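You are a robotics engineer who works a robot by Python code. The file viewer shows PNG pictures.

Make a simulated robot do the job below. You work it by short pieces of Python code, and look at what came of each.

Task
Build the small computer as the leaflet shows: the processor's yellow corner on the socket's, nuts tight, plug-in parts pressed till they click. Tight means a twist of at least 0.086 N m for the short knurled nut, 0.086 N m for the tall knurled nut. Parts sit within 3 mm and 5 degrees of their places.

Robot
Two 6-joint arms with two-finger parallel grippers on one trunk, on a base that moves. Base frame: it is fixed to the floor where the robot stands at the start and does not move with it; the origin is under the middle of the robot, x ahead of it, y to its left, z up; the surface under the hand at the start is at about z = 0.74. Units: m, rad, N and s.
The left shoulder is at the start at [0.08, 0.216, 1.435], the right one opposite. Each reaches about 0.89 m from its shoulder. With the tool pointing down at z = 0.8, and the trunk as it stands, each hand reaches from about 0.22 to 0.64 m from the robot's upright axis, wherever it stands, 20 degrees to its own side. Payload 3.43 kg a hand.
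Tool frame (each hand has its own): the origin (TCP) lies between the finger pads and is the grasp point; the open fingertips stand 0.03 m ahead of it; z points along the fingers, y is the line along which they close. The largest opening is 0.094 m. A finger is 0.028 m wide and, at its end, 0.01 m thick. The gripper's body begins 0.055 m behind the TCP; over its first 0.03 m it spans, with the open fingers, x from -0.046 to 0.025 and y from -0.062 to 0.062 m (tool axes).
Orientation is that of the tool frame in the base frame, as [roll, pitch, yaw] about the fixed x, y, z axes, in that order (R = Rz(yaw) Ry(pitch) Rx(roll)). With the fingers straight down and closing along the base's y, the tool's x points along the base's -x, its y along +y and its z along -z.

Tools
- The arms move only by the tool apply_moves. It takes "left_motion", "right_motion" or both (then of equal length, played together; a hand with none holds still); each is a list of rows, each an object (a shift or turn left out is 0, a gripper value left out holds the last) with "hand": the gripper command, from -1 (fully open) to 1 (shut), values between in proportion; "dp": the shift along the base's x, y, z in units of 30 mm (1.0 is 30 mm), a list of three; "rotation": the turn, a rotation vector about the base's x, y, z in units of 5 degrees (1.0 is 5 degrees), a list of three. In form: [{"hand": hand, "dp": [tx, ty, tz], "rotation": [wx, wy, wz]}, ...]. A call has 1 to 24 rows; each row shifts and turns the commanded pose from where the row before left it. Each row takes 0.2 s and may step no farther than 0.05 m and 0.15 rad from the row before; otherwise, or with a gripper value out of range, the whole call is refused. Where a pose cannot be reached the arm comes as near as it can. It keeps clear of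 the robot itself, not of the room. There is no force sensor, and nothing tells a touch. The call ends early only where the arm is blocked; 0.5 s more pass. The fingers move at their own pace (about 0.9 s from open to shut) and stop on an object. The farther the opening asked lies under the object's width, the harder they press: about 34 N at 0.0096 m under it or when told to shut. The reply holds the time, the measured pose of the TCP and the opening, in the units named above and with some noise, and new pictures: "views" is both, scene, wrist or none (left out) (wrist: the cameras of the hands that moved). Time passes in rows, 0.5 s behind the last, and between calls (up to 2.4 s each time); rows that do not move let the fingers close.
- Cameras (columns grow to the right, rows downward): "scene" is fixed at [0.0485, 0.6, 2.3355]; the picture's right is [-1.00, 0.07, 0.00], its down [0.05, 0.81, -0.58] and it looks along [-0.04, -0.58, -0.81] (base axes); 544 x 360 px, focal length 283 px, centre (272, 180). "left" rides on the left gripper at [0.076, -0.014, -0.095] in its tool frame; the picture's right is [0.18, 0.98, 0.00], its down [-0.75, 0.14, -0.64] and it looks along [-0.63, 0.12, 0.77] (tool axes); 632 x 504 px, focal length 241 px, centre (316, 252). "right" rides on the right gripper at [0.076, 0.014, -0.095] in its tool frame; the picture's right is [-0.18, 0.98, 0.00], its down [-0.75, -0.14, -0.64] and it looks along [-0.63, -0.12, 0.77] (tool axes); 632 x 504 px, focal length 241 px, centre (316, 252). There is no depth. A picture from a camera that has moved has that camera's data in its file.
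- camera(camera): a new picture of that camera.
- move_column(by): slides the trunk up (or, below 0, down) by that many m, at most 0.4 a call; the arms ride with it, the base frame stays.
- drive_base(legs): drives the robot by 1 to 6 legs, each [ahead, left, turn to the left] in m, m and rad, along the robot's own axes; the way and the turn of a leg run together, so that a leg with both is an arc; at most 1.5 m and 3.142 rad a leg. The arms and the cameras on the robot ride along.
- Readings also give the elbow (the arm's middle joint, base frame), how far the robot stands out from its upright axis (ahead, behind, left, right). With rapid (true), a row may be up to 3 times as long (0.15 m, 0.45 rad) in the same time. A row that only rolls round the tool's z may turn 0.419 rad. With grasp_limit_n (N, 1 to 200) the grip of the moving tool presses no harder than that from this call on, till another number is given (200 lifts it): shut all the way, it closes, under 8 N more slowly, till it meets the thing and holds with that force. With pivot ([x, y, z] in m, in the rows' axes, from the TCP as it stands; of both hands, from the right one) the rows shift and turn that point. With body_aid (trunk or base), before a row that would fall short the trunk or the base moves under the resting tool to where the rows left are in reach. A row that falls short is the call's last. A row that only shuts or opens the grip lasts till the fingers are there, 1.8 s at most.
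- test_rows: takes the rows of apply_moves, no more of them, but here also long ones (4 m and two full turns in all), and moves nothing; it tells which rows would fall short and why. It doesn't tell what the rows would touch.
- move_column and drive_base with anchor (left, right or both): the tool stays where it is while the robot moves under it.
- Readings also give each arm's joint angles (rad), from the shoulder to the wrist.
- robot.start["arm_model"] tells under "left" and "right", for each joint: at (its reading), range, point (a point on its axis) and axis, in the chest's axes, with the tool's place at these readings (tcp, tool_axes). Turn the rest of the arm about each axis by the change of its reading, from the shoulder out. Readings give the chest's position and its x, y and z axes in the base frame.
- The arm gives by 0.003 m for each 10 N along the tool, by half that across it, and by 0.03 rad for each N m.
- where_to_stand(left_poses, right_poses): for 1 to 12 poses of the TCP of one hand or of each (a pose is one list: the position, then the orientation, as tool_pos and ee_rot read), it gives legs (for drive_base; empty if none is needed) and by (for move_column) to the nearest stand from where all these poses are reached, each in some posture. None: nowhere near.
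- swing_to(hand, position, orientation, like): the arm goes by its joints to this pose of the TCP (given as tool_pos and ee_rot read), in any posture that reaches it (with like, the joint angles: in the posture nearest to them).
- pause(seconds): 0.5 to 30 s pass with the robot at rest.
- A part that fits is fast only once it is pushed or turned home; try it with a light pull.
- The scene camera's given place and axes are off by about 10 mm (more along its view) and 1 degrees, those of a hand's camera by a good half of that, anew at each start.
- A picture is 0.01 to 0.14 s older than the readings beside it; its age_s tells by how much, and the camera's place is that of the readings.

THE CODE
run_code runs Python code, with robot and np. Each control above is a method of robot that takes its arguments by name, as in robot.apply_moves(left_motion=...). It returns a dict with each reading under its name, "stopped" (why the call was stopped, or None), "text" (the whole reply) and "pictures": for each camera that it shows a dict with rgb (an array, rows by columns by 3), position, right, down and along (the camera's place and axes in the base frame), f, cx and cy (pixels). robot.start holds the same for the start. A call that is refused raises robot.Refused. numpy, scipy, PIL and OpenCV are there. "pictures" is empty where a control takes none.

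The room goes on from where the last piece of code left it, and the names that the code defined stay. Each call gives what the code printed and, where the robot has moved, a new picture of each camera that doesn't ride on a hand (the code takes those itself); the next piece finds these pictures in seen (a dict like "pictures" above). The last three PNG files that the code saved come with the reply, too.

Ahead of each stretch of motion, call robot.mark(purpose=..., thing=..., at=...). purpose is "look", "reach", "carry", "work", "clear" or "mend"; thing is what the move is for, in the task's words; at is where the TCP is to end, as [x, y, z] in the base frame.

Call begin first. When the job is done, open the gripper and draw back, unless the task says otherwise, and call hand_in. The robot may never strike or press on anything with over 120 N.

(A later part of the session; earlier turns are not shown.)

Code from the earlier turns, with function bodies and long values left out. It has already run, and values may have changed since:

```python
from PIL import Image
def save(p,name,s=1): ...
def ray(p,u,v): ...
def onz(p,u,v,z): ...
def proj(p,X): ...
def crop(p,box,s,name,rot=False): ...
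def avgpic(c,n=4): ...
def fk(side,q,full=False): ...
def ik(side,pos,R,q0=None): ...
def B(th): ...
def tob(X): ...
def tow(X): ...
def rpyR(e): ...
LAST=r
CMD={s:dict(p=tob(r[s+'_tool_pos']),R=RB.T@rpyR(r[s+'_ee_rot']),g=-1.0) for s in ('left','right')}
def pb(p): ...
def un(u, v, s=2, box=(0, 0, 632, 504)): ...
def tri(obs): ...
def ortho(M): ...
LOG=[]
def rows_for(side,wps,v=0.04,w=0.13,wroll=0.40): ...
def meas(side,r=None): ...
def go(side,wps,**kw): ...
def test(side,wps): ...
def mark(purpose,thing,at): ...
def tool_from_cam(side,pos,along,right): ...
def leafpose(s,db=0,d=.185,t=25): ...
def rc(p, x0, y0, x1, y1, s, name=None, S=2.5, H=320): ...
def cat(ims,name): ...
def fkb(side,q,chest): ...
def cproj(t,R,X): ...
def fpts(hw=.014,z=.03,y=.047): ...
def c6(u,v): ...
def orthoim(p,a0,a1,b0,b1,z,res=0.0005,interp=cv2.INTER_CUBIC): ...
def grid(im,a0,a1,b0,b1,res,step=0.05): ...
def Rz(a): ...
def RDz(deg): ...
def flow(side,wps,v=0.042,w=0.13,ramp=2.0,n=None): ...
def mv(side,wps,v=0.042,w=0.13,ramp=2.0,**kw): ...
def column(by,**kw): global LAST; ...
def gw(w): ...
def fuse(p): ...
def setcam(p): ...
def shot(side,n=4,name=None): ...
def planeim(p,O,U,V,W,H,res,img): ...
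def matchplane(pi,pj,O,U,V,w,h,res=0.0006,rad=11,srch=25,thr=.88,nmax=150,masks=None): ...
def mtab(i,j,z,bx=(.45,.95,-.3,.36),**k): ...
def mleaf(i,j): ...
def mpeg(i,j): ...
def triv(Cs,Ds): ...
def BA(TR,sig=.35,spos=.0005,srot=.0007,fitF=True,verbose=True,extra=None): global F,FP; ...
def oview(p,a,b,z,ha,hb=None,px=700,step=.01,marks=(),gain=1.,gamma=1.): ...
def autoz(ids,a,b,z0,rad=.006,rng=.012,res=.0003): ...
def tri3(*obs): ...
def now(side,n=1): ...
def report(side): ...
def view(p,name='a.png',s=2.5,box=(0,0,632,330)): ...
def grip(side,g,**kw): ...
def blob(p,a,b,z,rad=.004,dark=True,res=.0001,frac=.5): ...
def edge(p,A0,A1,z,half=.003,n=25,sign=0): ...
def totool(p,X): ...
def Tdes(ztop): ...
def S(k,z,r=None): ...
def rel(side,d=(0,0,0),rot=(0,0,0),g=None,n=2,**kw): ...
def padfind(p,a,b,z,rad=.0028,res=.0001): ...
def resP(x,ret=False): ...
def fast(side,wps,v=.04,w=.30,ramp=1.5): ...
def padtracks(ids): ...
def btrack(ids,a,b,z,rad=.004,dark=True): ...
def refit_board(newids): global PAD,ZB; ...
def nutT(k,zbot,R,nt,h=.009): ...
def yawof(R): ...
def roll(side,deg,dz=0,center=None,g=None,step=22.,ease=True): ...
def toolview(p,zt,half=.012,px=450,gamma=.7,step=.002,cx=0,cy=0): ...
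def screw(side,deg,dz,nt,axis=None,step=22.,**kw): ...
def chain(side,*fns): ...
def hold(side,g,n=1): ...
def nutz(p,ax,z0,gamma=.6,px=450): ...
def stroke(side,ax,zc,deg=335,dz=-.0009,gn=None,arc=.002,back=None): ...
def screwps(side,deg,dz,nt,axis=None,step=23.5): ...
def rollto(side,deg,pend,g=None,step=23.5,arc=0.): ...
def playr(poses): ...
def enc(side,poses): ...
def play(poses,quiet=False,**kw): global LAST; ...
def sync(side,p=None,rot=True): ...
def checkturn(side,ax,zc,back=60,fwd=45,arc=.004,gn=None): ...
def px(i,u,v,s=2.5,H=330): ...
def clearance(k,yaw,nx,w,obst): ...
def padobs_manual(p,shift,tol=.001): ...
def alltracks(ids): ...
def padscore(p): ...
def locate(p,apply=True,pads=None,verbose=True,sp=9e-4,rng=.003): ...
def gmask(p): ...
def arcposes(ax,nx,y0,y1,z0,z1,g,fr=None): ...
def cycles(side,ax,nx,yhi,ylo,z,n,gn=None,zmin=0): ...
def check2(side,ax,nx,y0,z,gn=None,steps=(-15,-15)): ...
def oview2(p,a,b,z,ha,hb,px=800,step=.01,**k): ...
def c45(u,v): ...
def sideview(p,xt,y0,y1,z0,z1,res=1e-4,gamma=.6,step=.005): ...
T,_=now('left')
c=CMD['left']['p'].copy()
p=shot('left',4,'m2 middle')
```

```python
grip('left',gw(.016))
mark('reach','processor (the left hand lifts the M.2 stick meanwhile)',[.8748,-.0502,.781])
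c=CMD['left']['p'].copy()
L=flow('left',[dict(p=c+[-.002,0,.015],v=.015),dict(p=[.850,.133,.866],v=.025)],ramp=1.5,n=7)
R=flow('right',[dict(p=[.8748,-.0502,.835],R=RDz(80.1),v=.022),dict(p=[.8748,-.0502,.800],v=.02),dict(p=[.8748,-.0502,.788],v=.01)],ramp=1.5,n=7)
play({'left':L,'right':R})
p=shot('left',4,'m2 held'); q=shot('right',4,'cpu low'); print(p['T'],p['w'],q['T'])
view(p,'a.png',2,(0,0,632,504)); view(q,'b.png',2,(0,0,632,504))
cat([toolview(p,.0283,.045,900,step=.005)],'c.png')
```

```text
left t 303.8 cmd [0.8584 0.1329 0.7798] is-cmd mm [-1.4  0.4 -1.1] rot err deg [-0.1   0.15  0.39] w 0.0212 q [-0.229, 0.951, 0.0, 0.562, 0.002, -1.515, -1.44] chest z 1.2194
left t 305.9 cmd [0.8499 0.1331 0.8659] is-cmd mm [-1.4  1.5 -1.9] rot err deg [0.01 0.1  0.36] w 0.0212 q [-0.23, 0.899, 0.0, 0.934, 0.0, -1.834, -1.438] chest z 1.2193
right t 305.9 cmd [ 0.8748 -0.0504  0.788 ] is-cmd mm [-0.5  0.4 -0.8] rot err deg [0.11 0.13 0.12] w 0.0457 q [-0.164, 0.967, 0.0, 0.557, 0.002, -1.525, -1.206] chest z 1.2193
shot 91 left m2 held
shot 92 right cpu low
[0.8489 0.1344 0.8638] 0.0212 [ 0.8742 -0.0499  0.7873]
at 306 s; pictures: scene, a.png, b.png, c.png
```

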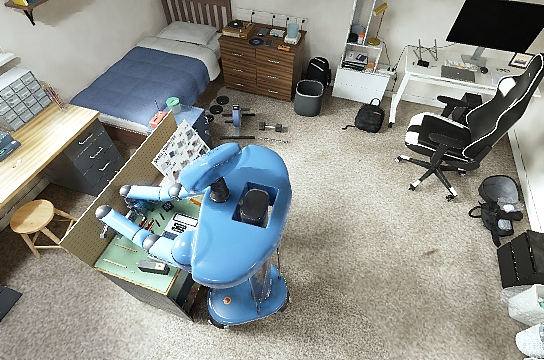

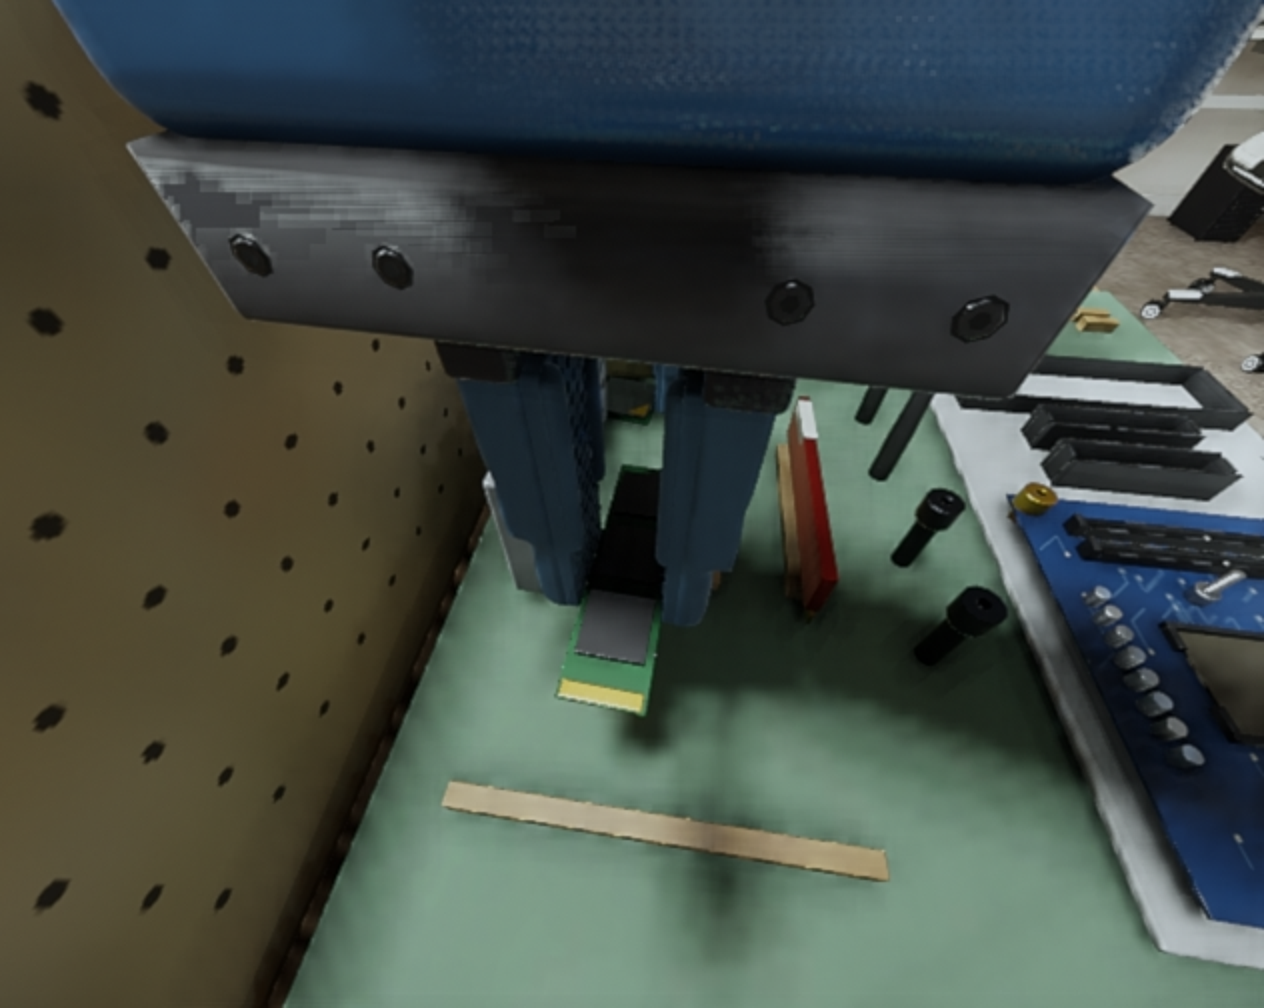

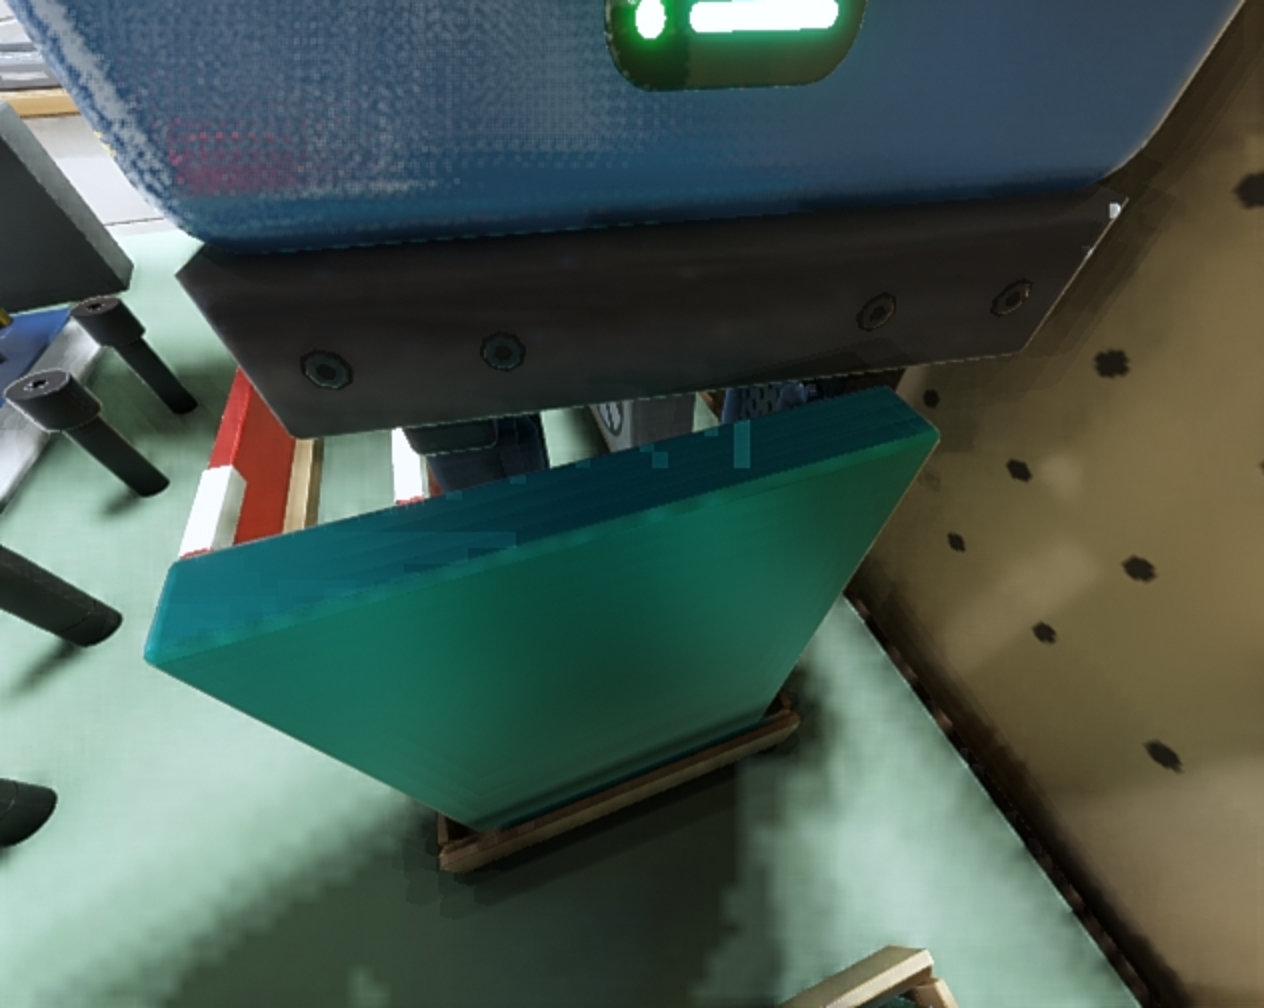

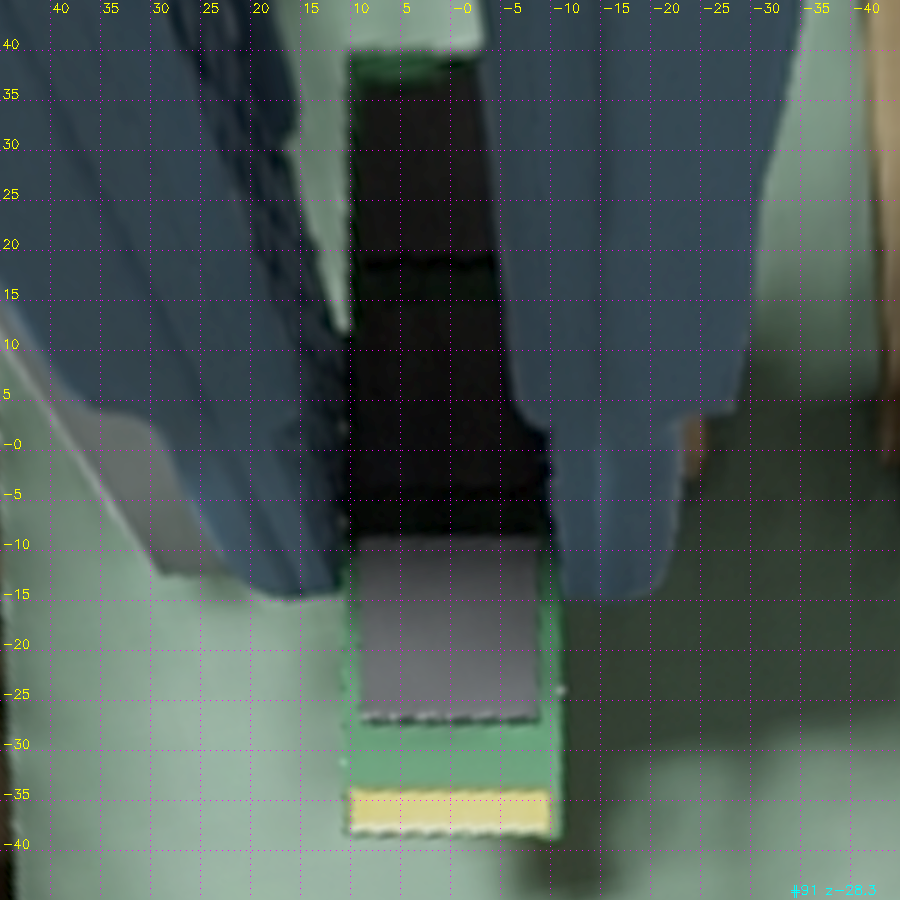

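```python
view(p,'a.png',12,(285,175,345,220))
mv('right',[dict(p=[.875,-.0505,.7813],v=.004)],n=None) if False else None
rel('right',(0.2,0,-6.6),n=2)
T,_=now('right'); print(T)
```

```text
right t 306.7 cmd [ 0.8751 -0.0503  0.7814] is-cmd mm [-0.7  1.1 -1.2] rot err deg [0.11 0.22 0.07] w 0.0457 q [-0.166, 0.981, 0.0, 0.506, 0.002, -1.489, -1.204] chest z 1.2194
[ 0.8744 -0.0492  0.7802]
at 307 s; pictures: scene, a.png
```

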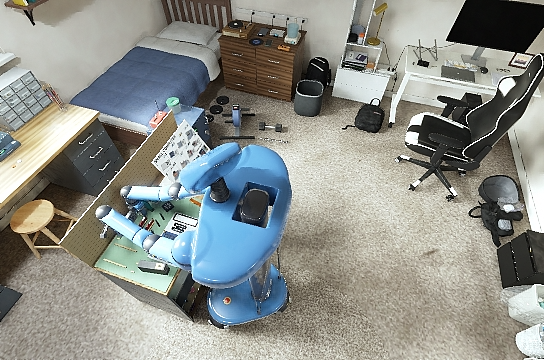

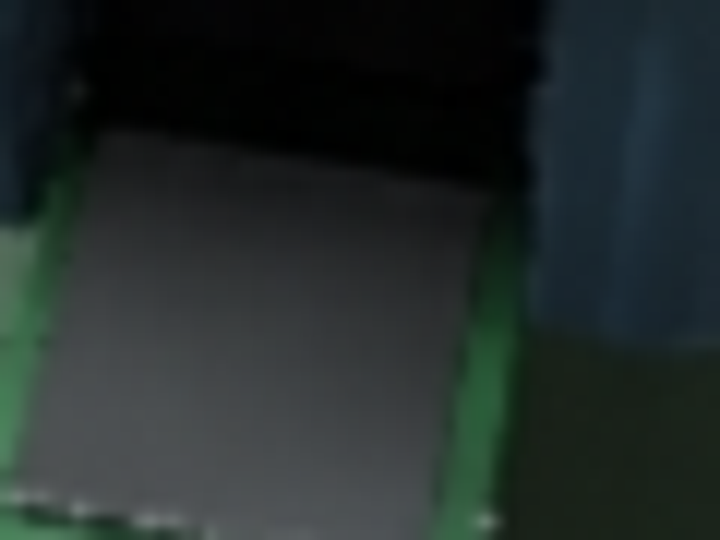

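```python
grip('right',gw(.029))
p=shot('left',6,'sees cpu'); view(p,'a.png',12,(285,280,345,330))
print(LAST['right_gripper_width'])
```

```text
right t 307.4 cmd [ 0.8751 -0.0503  0.7814] is-cmd mm [-0.5  1.1 -0.9] rot err deg [0.09 0.16 0.21] w 0.0349 q [-0.166, 0.983, 0.0, 0.503, 0.002, -1.489, -1.204] chest z 1.2193
shot 93 left sees cpu
0.0349
at 307 s; pictures: scene, a.png
```

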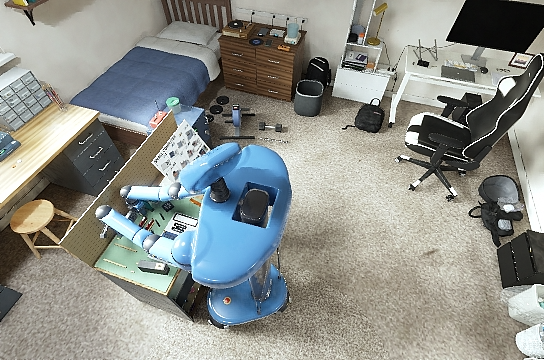

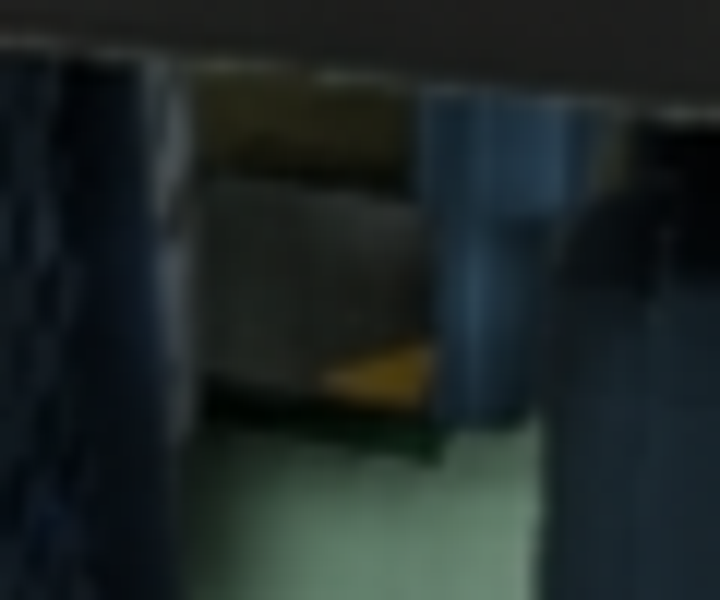

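```python
mark('carry','processor, lifted clear with the trunk',[.8745,-.0495,.881])
column(.10)
q=shot('right',6,'cpu held'); print(q['T'],q['w'])
view(q,'a.png',2,(0,0,632,504))
cat([toolview(q,.0277,.026,800,step=.005,gamma=.9)],'b.png')
def vis(X):
    out=[]
    for l in LOG:
        if 'T' not in l or l['id']<30: continue
        d=np.array(X)-l['position']
        if d@l['along']<.03: continue
        uv=proj(l,X)
        if 10<uv[0]<622 and 10<uv[1]<494 and gmask(l)[int(uv[1]),int(uv[0])]: out.append((l['id'],l['side'][0],int(np.linalg.norm(d)*1e3),int(yawof(l['Rt'])),'L' if 'shift' in l else ''))
    return out
print(vis([.5563,.1158,.766])); print(vis([.608,.113,.766]))
```

```text
left t 309.2 cmd [0.8499 0.1331 0.9659] is-cmd mm [-0.6  0.6 -2.7] rot err deg [0.01 0.09 0.36] w 0.0212 q [-0.23, 0.897, 0.0, 0.937, 0.0, -1.834, -1.438] chest z 1.3193
right t 309.2 cmd [ 0.8751 -0.0503  0.8814] is-cmd mm [-0.5  0.7 -2. ] rot err deg [0.1  0.23 0.21] w 0.0349 q [-0.166, 0.981, 0.0, 0.503, 0.002, -1.487, -1.204] chest z 1.3193
shot 94 right cpu held
[ 0.8745 -0.0496  0.8792] 0.0349
[(33, 'l', 205, 157, ''), (35, 'l', 169, -51, 'L'), (36, 'l', 196, -89, ''), (40, 'l', 145, 155, 'L'), (41, 'l', 136, 155, ''), (42, 'l', 147, 174, ''), (43, 'l', 148, 175, ''), (44, 'l', 148, 174, ''), (45, 'l', 147, 174, ''), (46, 'l', 148, 174, ''), (47, 'l', 148, 174, 'L'), (48, 'l', 132, 144, ''), (49, 'l', 190, -19, ''), (50, 'l', 145, 175, 'L'), (51, 'l', 184, -125, 'L'), (52, 'l', 155, -170, 'L'), (53, 'l', 328, -89, 'L'), (58, 'r', 199, 3, 'L'), (59, 'r', 198, 0, 'L'), (60, 'r', 196, 0, 'L'), (61, 'r', 196, 0, 'L'), (62, 'r', 195, 0, 'L'), (63, 'r', 199, 0, 'L'), (66, 'r', 203, 15, 'L'), (71, 'r', 181, -98, 'L'), (72, 'r', 180, -98, 'L'), (73, 'r', 180, -98, 'L'), (74, 'r', 175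, -92, 'L'), (79, 'l', 411, -94, 'L'), (80, 'r', 467, 81, 'L')]
[(30, 'l', 181, -176, ''), (31, 'l', 181, -177, ''), (32, 'l', 183, -177, ''), (33, 'l', 170, 157, ''), (34, 'l', 144, -6, ''), (35, 'l', 170, -51, 'L'), (37, 'l', 181, -176, ''), (51, 'l', 198, -125, 'L'), (52, 'l', 159, -170, 'L'), (53, 'l', 299, -89, 'L'), (56, 'r', 238, 100, 'L'), (57, 'r', 234, 99, 'L'), (69, 'r', 148, -12, 'L'), (70, 'r', 140, -12, 'L'), (71, 'r', 150, -98, 'L'), (72, 'r', 149, -98, 'L'), (73, 'r', 148, -98, 'L'), (74, 'r', 144, -92, 'L'), (75, 'r', 142, -1, 'L'), (79, 'l', 377, -94, 'L'), (80, 'r', 437, 81, 'L'), (82, 'r', 377, 81, 'L'), (85, 'r', 377, 81, ''), (87, 'r', 377, 81, ''), (94, 'r', 390, 80, '')]
at 309 s; pictures: scene, a.png, b.png
```

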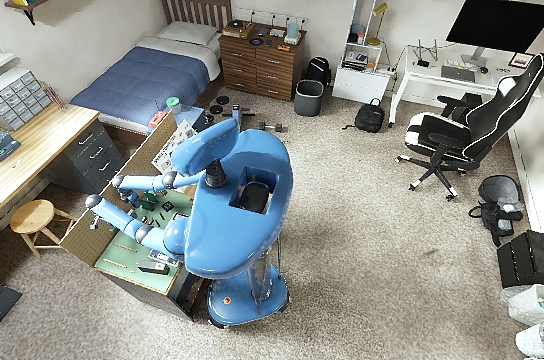

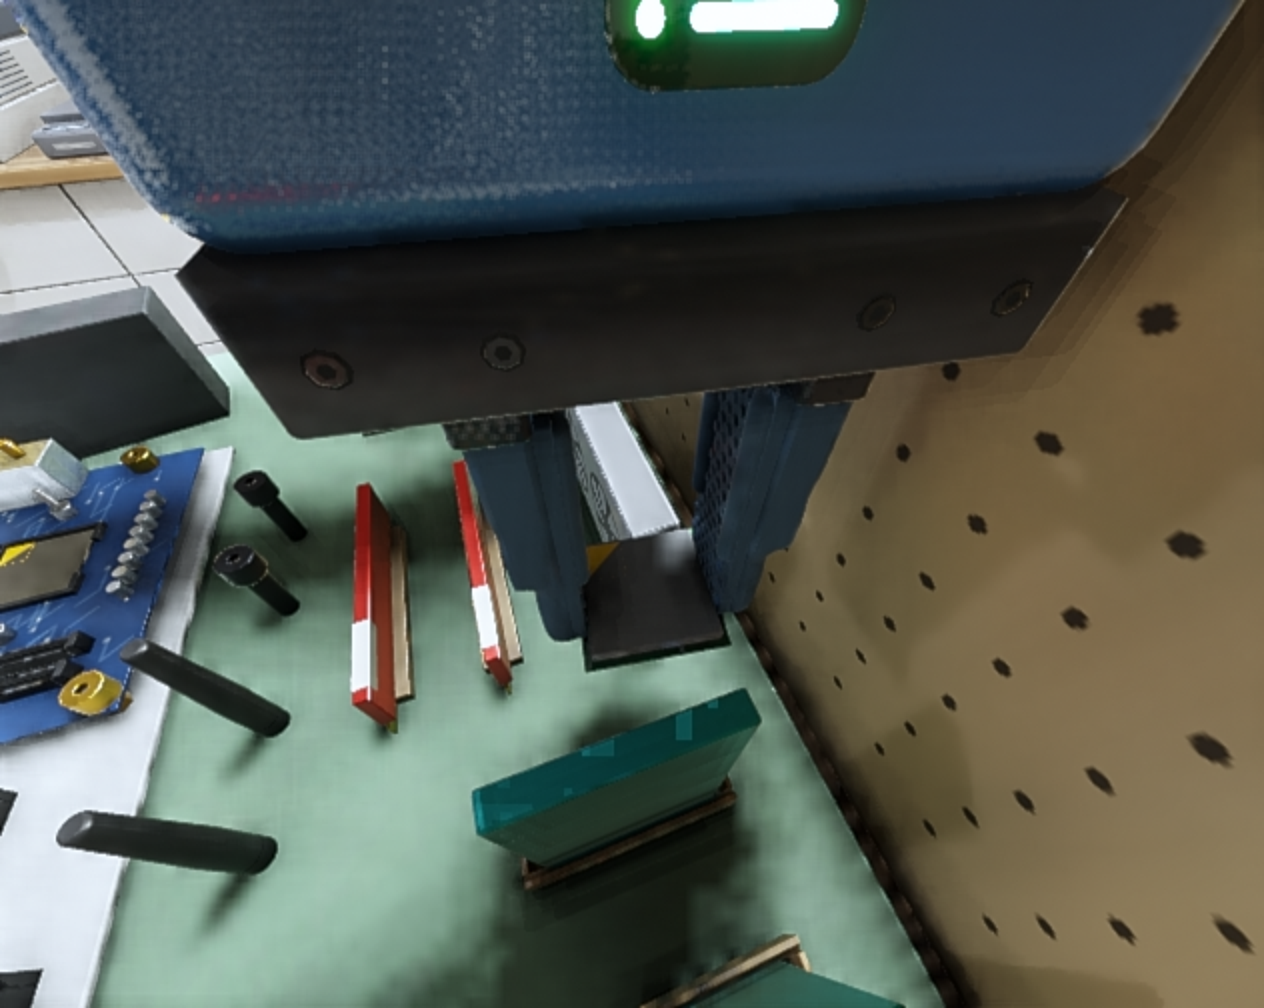

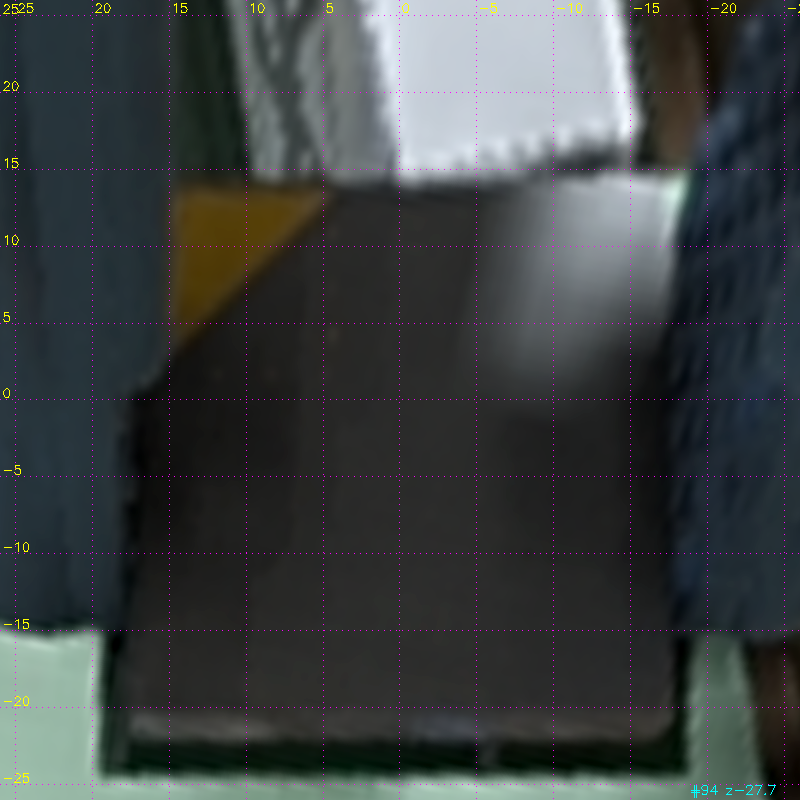

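```python
cat([oview(LOG[i],.5563,.1158,.7668,.018,.056,px=1150,step=.005,gamma=.6) for i in (40,)],'a.png')
def vcat(ims,name):
    W=max(i.width for i in ims);H=sum(i.height for i in ims);o=Image.new('RGB',(W,H));y=0
    for i in ims:o.paste(i,(0,y));y+=i.height
    o.save(name)
vcat([oview(LOG[i],.5563,.1158,.7668,.018,.056,px=1150,step=.005,gamma=.6) for i in (40,50,52)],'a.png')
vcat([oview(LOG[i],.5563,.1158,.7668,.018,.056,px=1150,step=.005,gamma=.6) for i in (35,59,74)],'b.png')
```

```text
at 309 s; pictures: a.png, b.png
```

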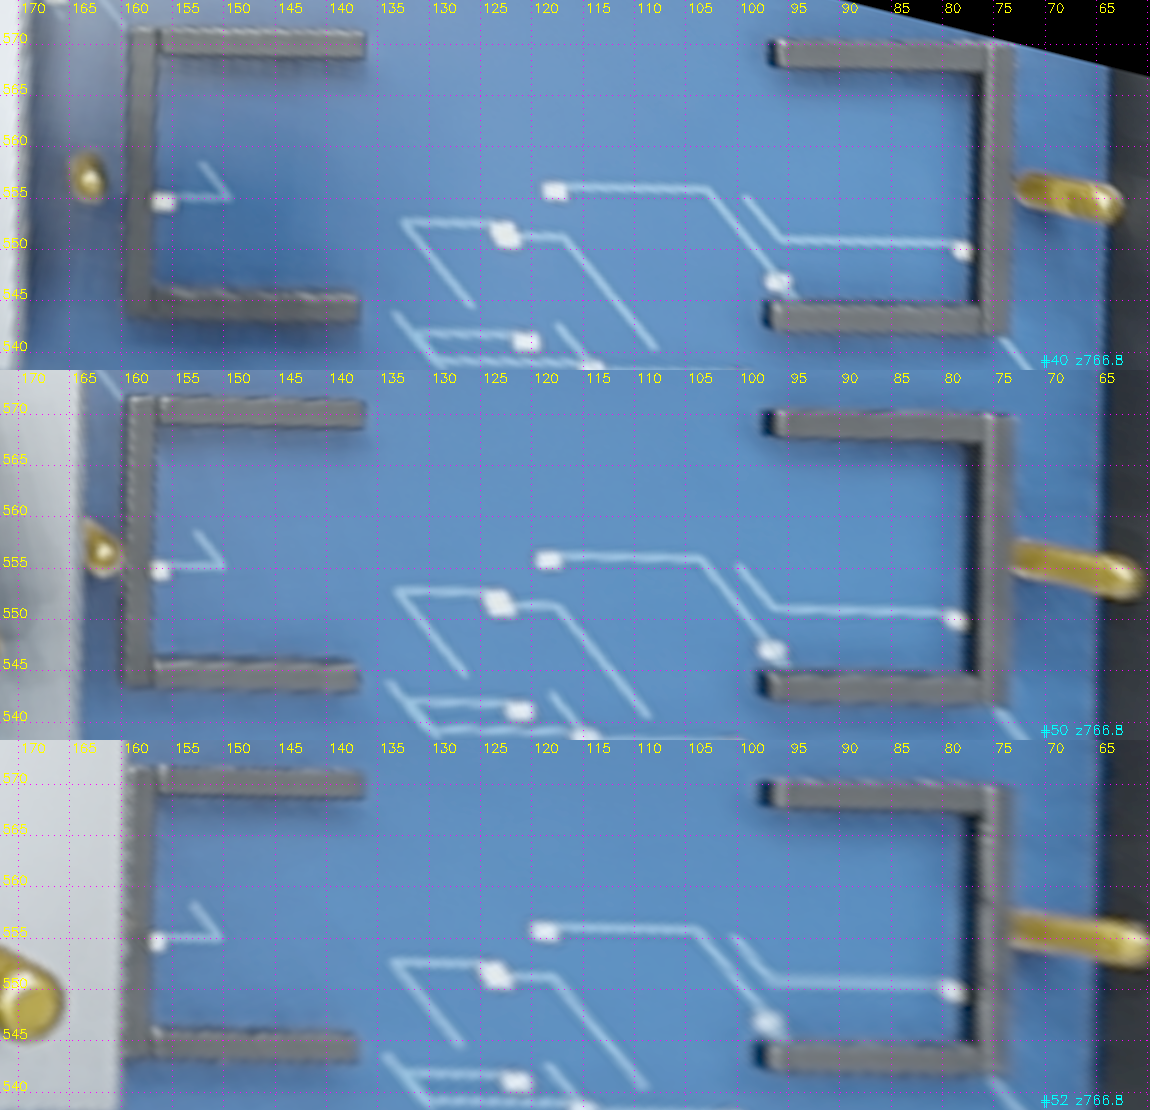

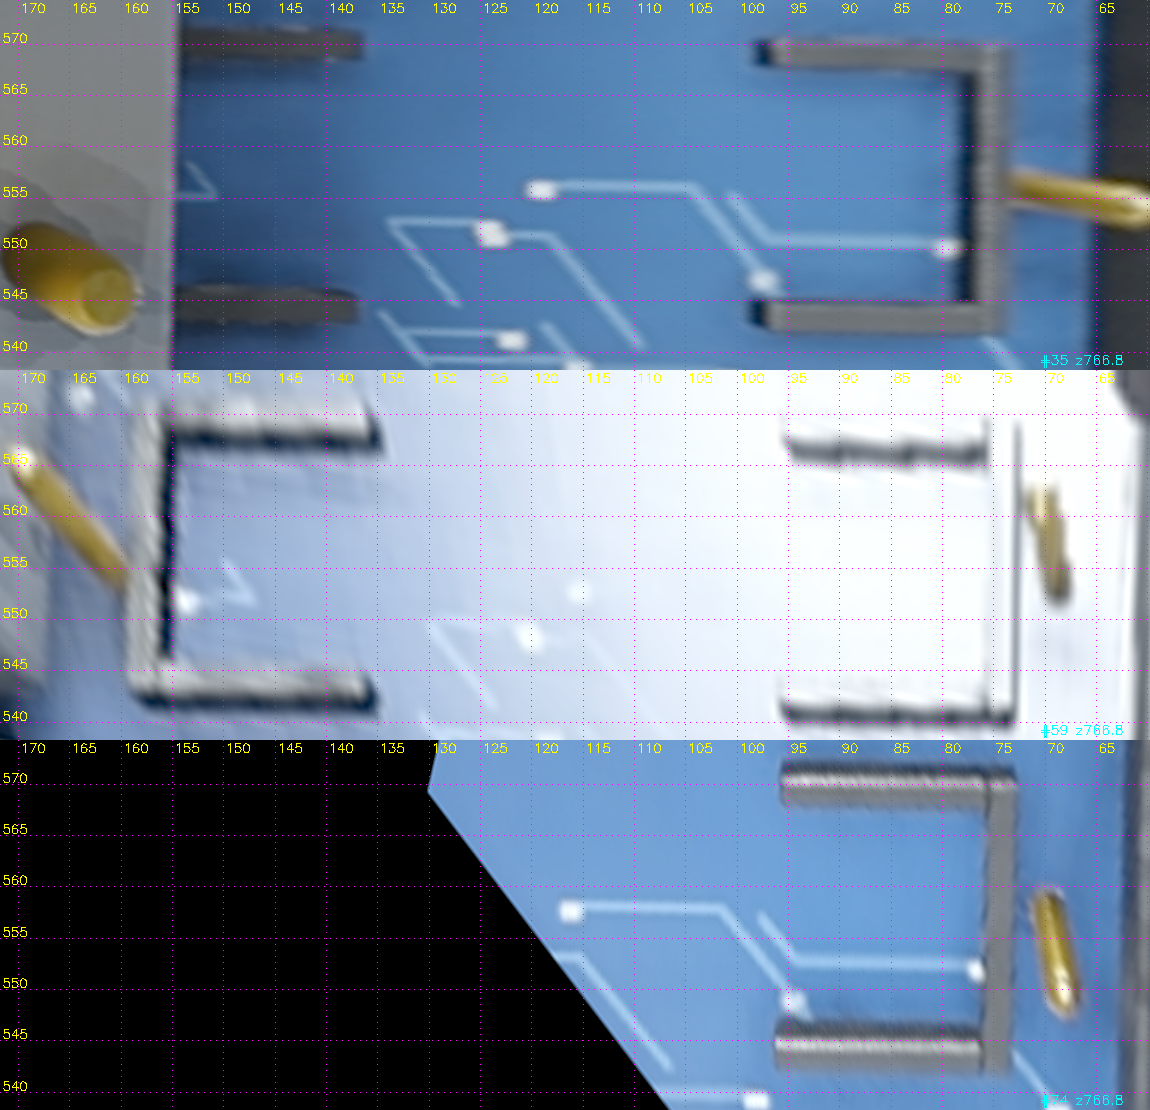

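```python
cat([oview(LOG[i],.608,.114,.7685,.028,.028,px=560,step=.005,gamma=.6) for i in (35,52)],'a.png')
cat([oview(LOG[i],.608,.114,.7685,.028,.028,px=560,step=.005,gamma=.6) for i in (70,74)],'b.png')
cat([oview(LOG[i],.608,.114,.7685,.028,.028,px=560,step=.005,gamma=.6) for i in (75,51)],'c.png')
for i in (35,52,70,74,75,51): print(i,LOG[i]['position'])
```

```text
35 [0.5838 0.2302 0.8877]
52 [0.576  0.2108 0.888 ]
70 [0.5937 0.0586 0.8951]
74 [0.6759 0.0915 0.8922]
75 [0.5935 0.0461 0.8911]
51 [0.5373 0.2535 0.8879]
at 309 s; pictures: a.png, b.png, c.png
```

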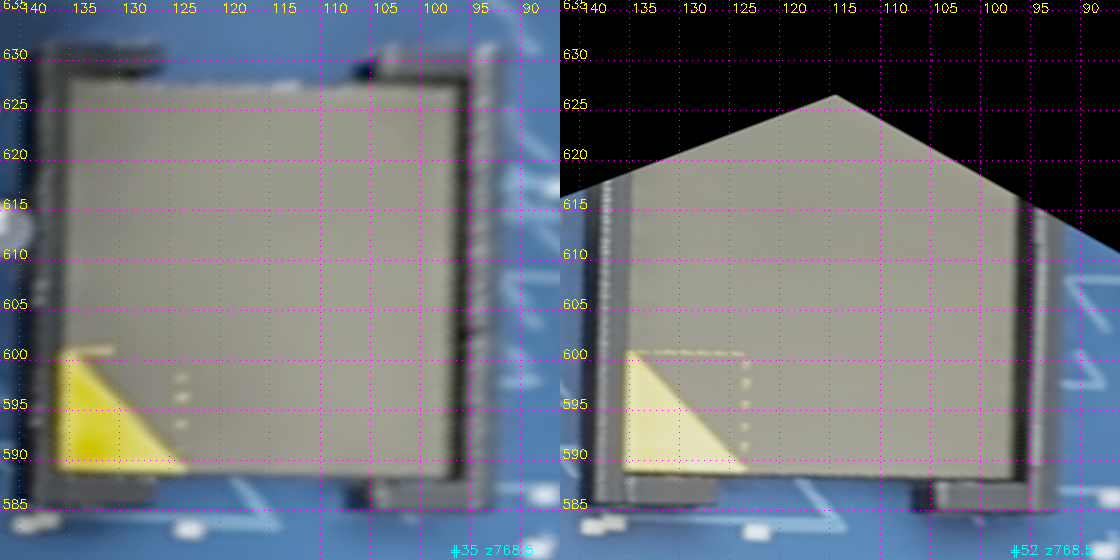

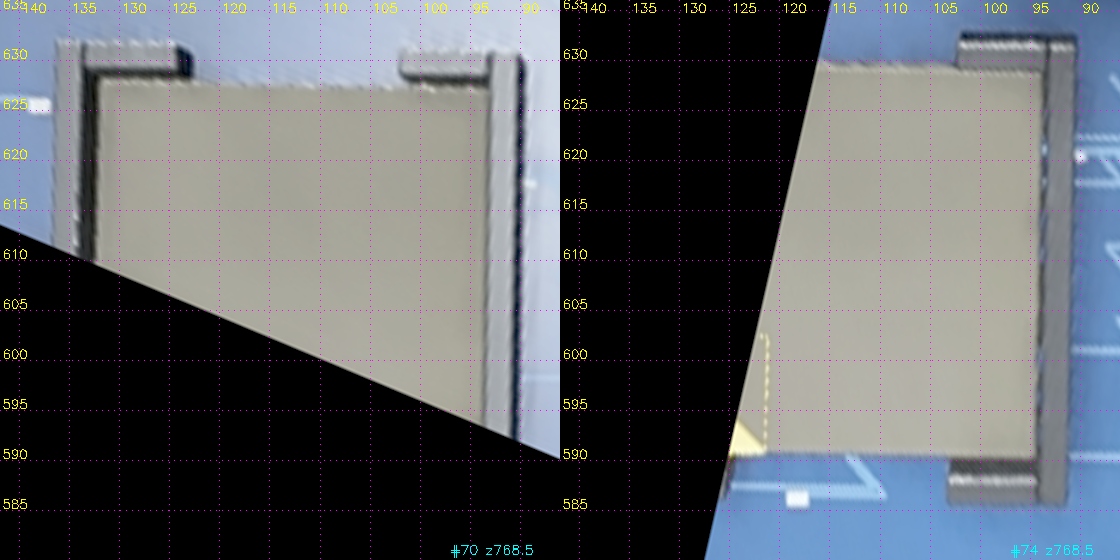

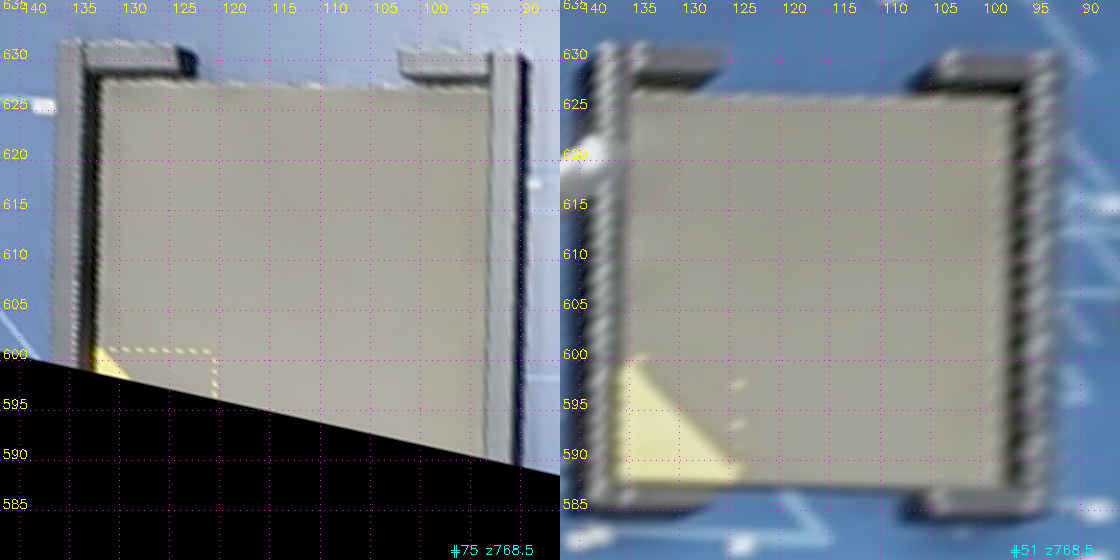

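```python
POCK=np.array([.5567,.1162]); SOCK=np.array([.6084,.1143]); BY=-1.15
sync('left')
wps=[dict(p=[.76,.130,.905],R=RDz(-40)),dict(p=[.66,.122,.858],R=RDz(25)),dict(p=[.5566,.1155,.818],R=RDz(88.85))]
test('left',wps)
mark('carry','M.2 stick',[.5566,.1155,.7945])
ps=flow('left',wps,v=.045,w=.30,ramp=2.0); print(len(ps))
```

```text
every row is in reach
13
at 309 s; pictures: scene
```

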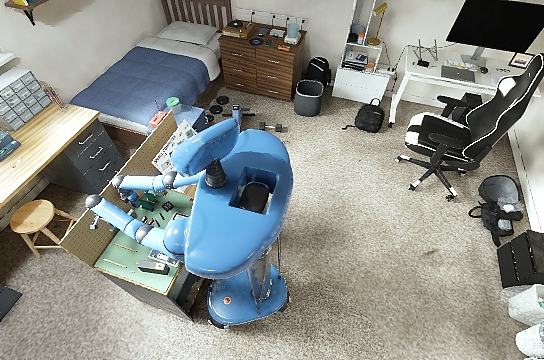

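```python
mv('left',wps,v=.04,w=.137,ramp=1.5)
p=shot('left',6,'m2 over pocket'); locate(p); print(p['T'],yawof(p['Rt']))
view(p,'a.png',2,(0,0,632,504))
def rectmarks(c,ha,hb,z,yaw=BY):
    return [np.r_[np.array(c)+Rz(np.radians(yaw))[:2,:2]@np.array([sa*ha,sb*hb]),z] for sa in (1,-1) for sb in (1,-1)]
vcat([oview(p,.5567,.1162,.7663,.018,.056,px=1150,step=.005,gamma=.7,marks=rectmarks(POCK,.0113,.0403,.7663)+rectmarks(POCK,.0143,.0433,.7663))],'b.png')
cat([toolview(p,.029,.045,900,step=.005)],'c.png')
```

```text
left t 315.1 cmd [0.5566 0.1157 0.818 ] is-cmd mm [-1.   0.3  1.5] rot err deg [-0.08 -0.1  -0.14] w 0.0212 q [-0.449, -0.009, 0.0, 1.909, 0.0, -1.897, 1.967] chest z 1.3195
shot 95 left m2 over pocket
locate 95 19 pads; med px 0.13 shift mm [-0.31  0.86 -0.12] deg [ 0.01 -0.01  0.04]
[0.5557 0.1169 0.8194] 88.73285579813735
at 315 s; pictures: scene, a.png, b.png, c.png
```

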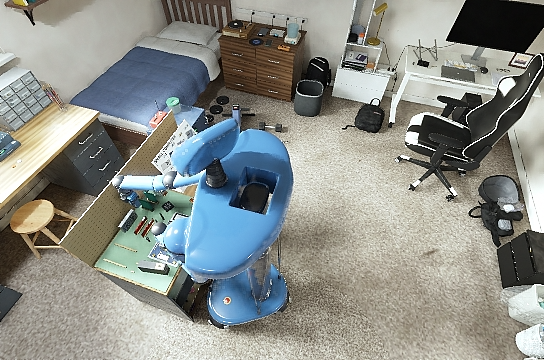

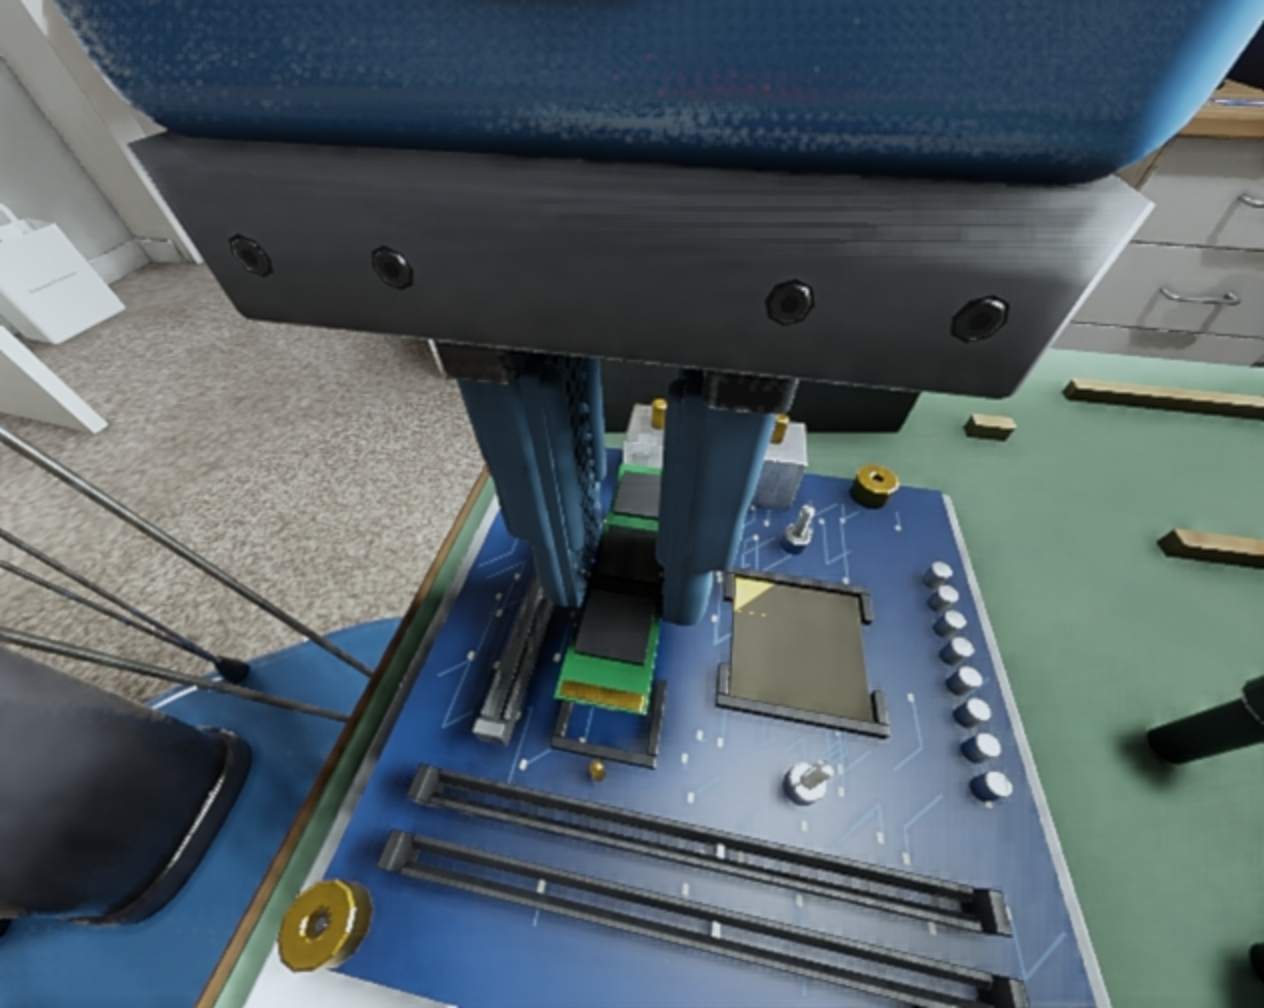

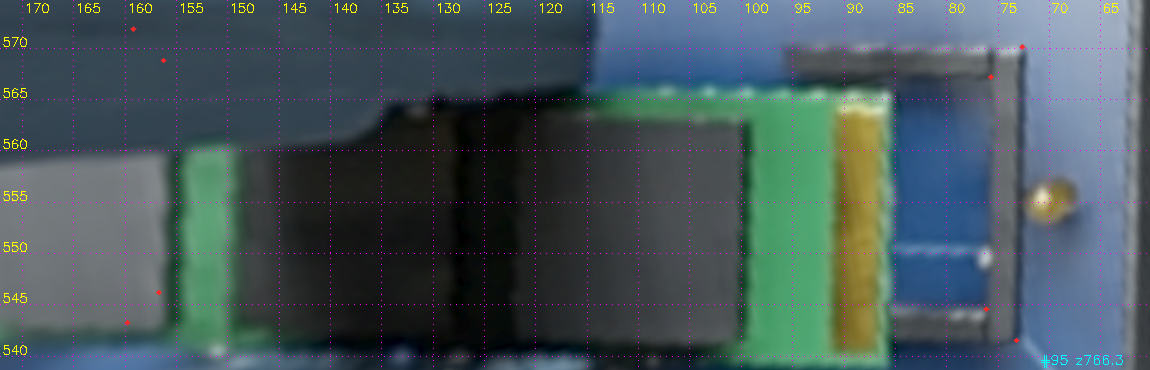

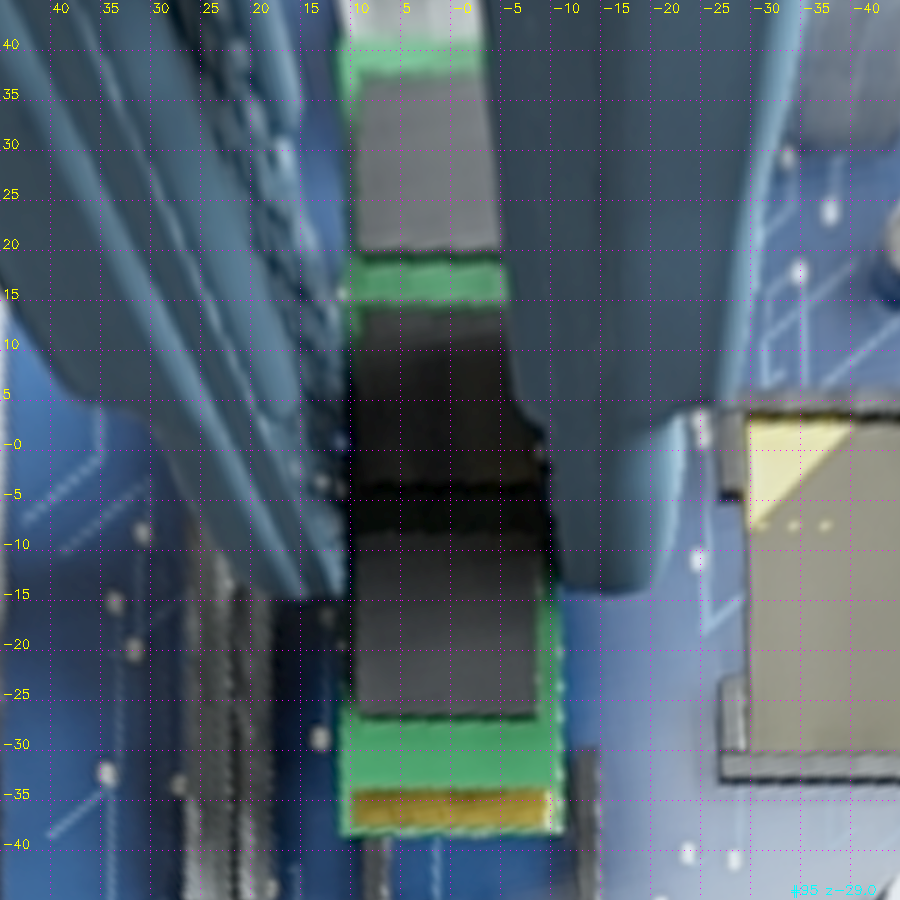

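```python
def goto(side,p,target,yaw=None,n=None,g=None,v=.012,ramp=1.0,R=None):
    """move by the difference between the located pose of shot p and the target"""
    c=CMD[side]; d=np.array(target)-p['T']; Rt=R if R is not None else (RDz(yaw) if yaw is not None else p['Rt'])
    wp=dict(p=c['p']+d,R=Rt@p['Rt'].T@c['R'])
    if g is not None: wp['g']=g
    if n: wp['n']=n; return go(side,[wp])
    return mv(side,[wp],v=v,ramp=ramp)
goto('left',p,[.55655,.1147,.799],88.85)
p=shot('left',6,'m2 just above'); locate(p); print(p['T'],yawof(p['Rt']), p['Rt'][:,2])
vcat([oview(p,.5567,.1162,.7663,.018,.056,px=1150,step=.005,gamma=.7,marks=rectmarks(POCK,.0113,.0403,.7663)+rectmarks(POCK,.0143,.0433,.7663)),
      oview(p,.5567,.1162,p['T'][2]-.029,.018,.056,px=1150,step=.005,gamma=.7,marks=rectmarks(POCK,.011,.040,p['T'][2]-.029))],'b.png')
```

```text
left t 316.1 cmd [0.5575 0.1134 0.7976] is-cmd mm [ 1.  -0.4  2.8] rot err deg [-0.19 -0.32 -0.33] w 0.0212 q [-0.454, -0.01, 0.0, 1.85, 0.0, -1.834, 1.97] chest z 1.3195
shot 96 left m2 just above
locate 96 16 pads; med px 0.10 shift mm [-0.82  0.71 -0.29] deg [-0.    0.    0.01]
[0.5576 0.1141 0.8001] 88.67294574166397 [ 0.003  -0.0018 -1.    ]
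at 316 s; pictures: scene, b.png
```

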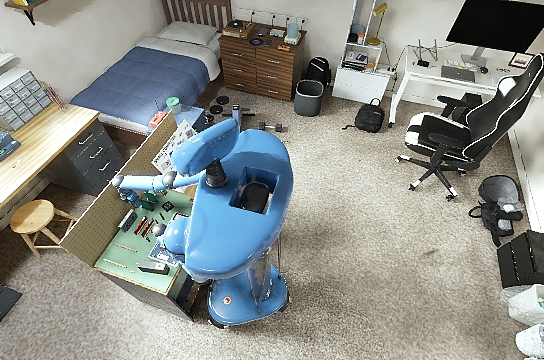

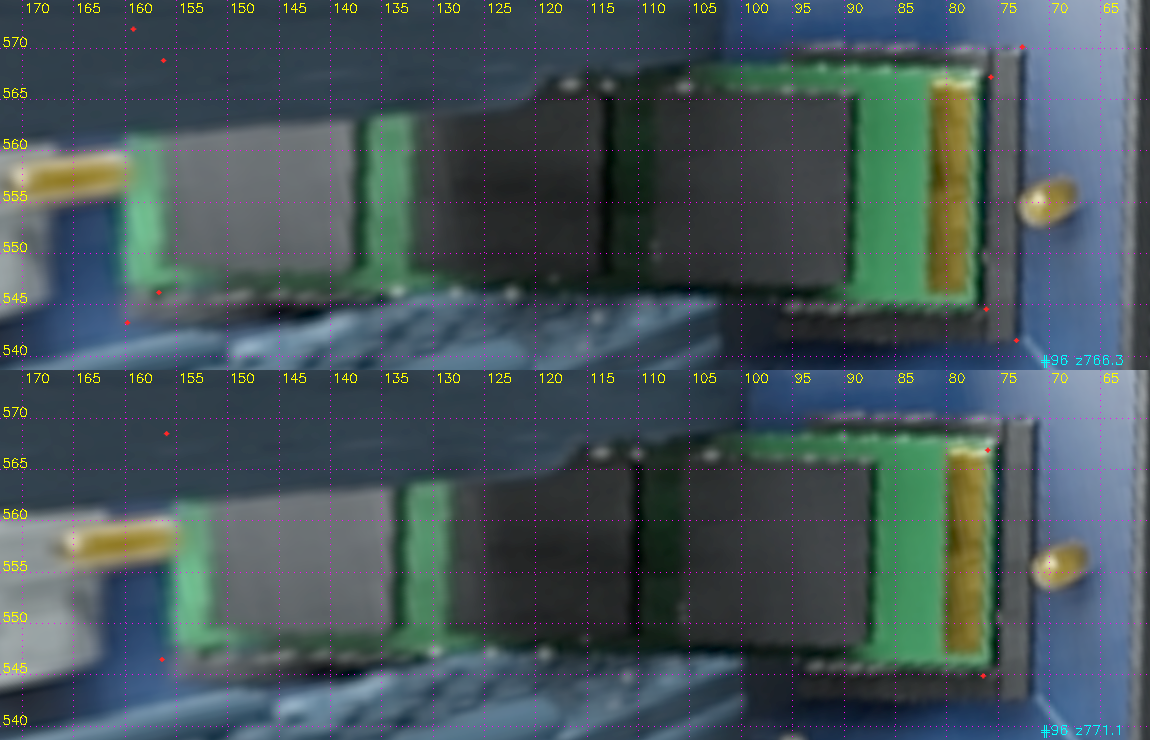

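```python
def m2view(p,name='b.png'):
    vcat([oview(p,.5567,.1162,.7663,.018,.056,px=1150,step=.005,gamma=.7,marks=rectmarks(POCK,.0113,.0403,.7663)+rectmarks(POCK,.0143,.0433,.7663)),
      oview(p,.5567,.1162,p['T'][2]-.029,.018,.056,px=1150,step=.005,gamma=.7,marks=rectmarks(POCK,.011,.040,p['T'][2]-.029))],name)
goto('left',p,[.55655,.1147,.7978],88.85,n=1)
p=shot('left',6,'m2 just above'); locate(p); print(p['T'],yawof(p['Rt']), p['Rt'][:,2]); m2view(p)
```

```text
left t 316.7 cmd [0.5564 0.1139 0.7952] is-cmd mm [-0.3  0.6  1.9] rot err deg [-0.21 -0.36 -0.53] w 0.0212 q [-0.454, -0.017, 0.0, 1.847, 0.0, -1.826, 1.97] chest z 1.3195
shot 97 left m2 just above
locate 97 16 pads; med px 0.10 shift mm [-0.26  0.42  0.22] deg [-0.01 -0.01  0.03]
[0.5561 0.1153 0.7969] 88.67609177372034 [ 0.0021 -0.0007 -1.    ]
at 317 s; pictures: scene, b.png
```

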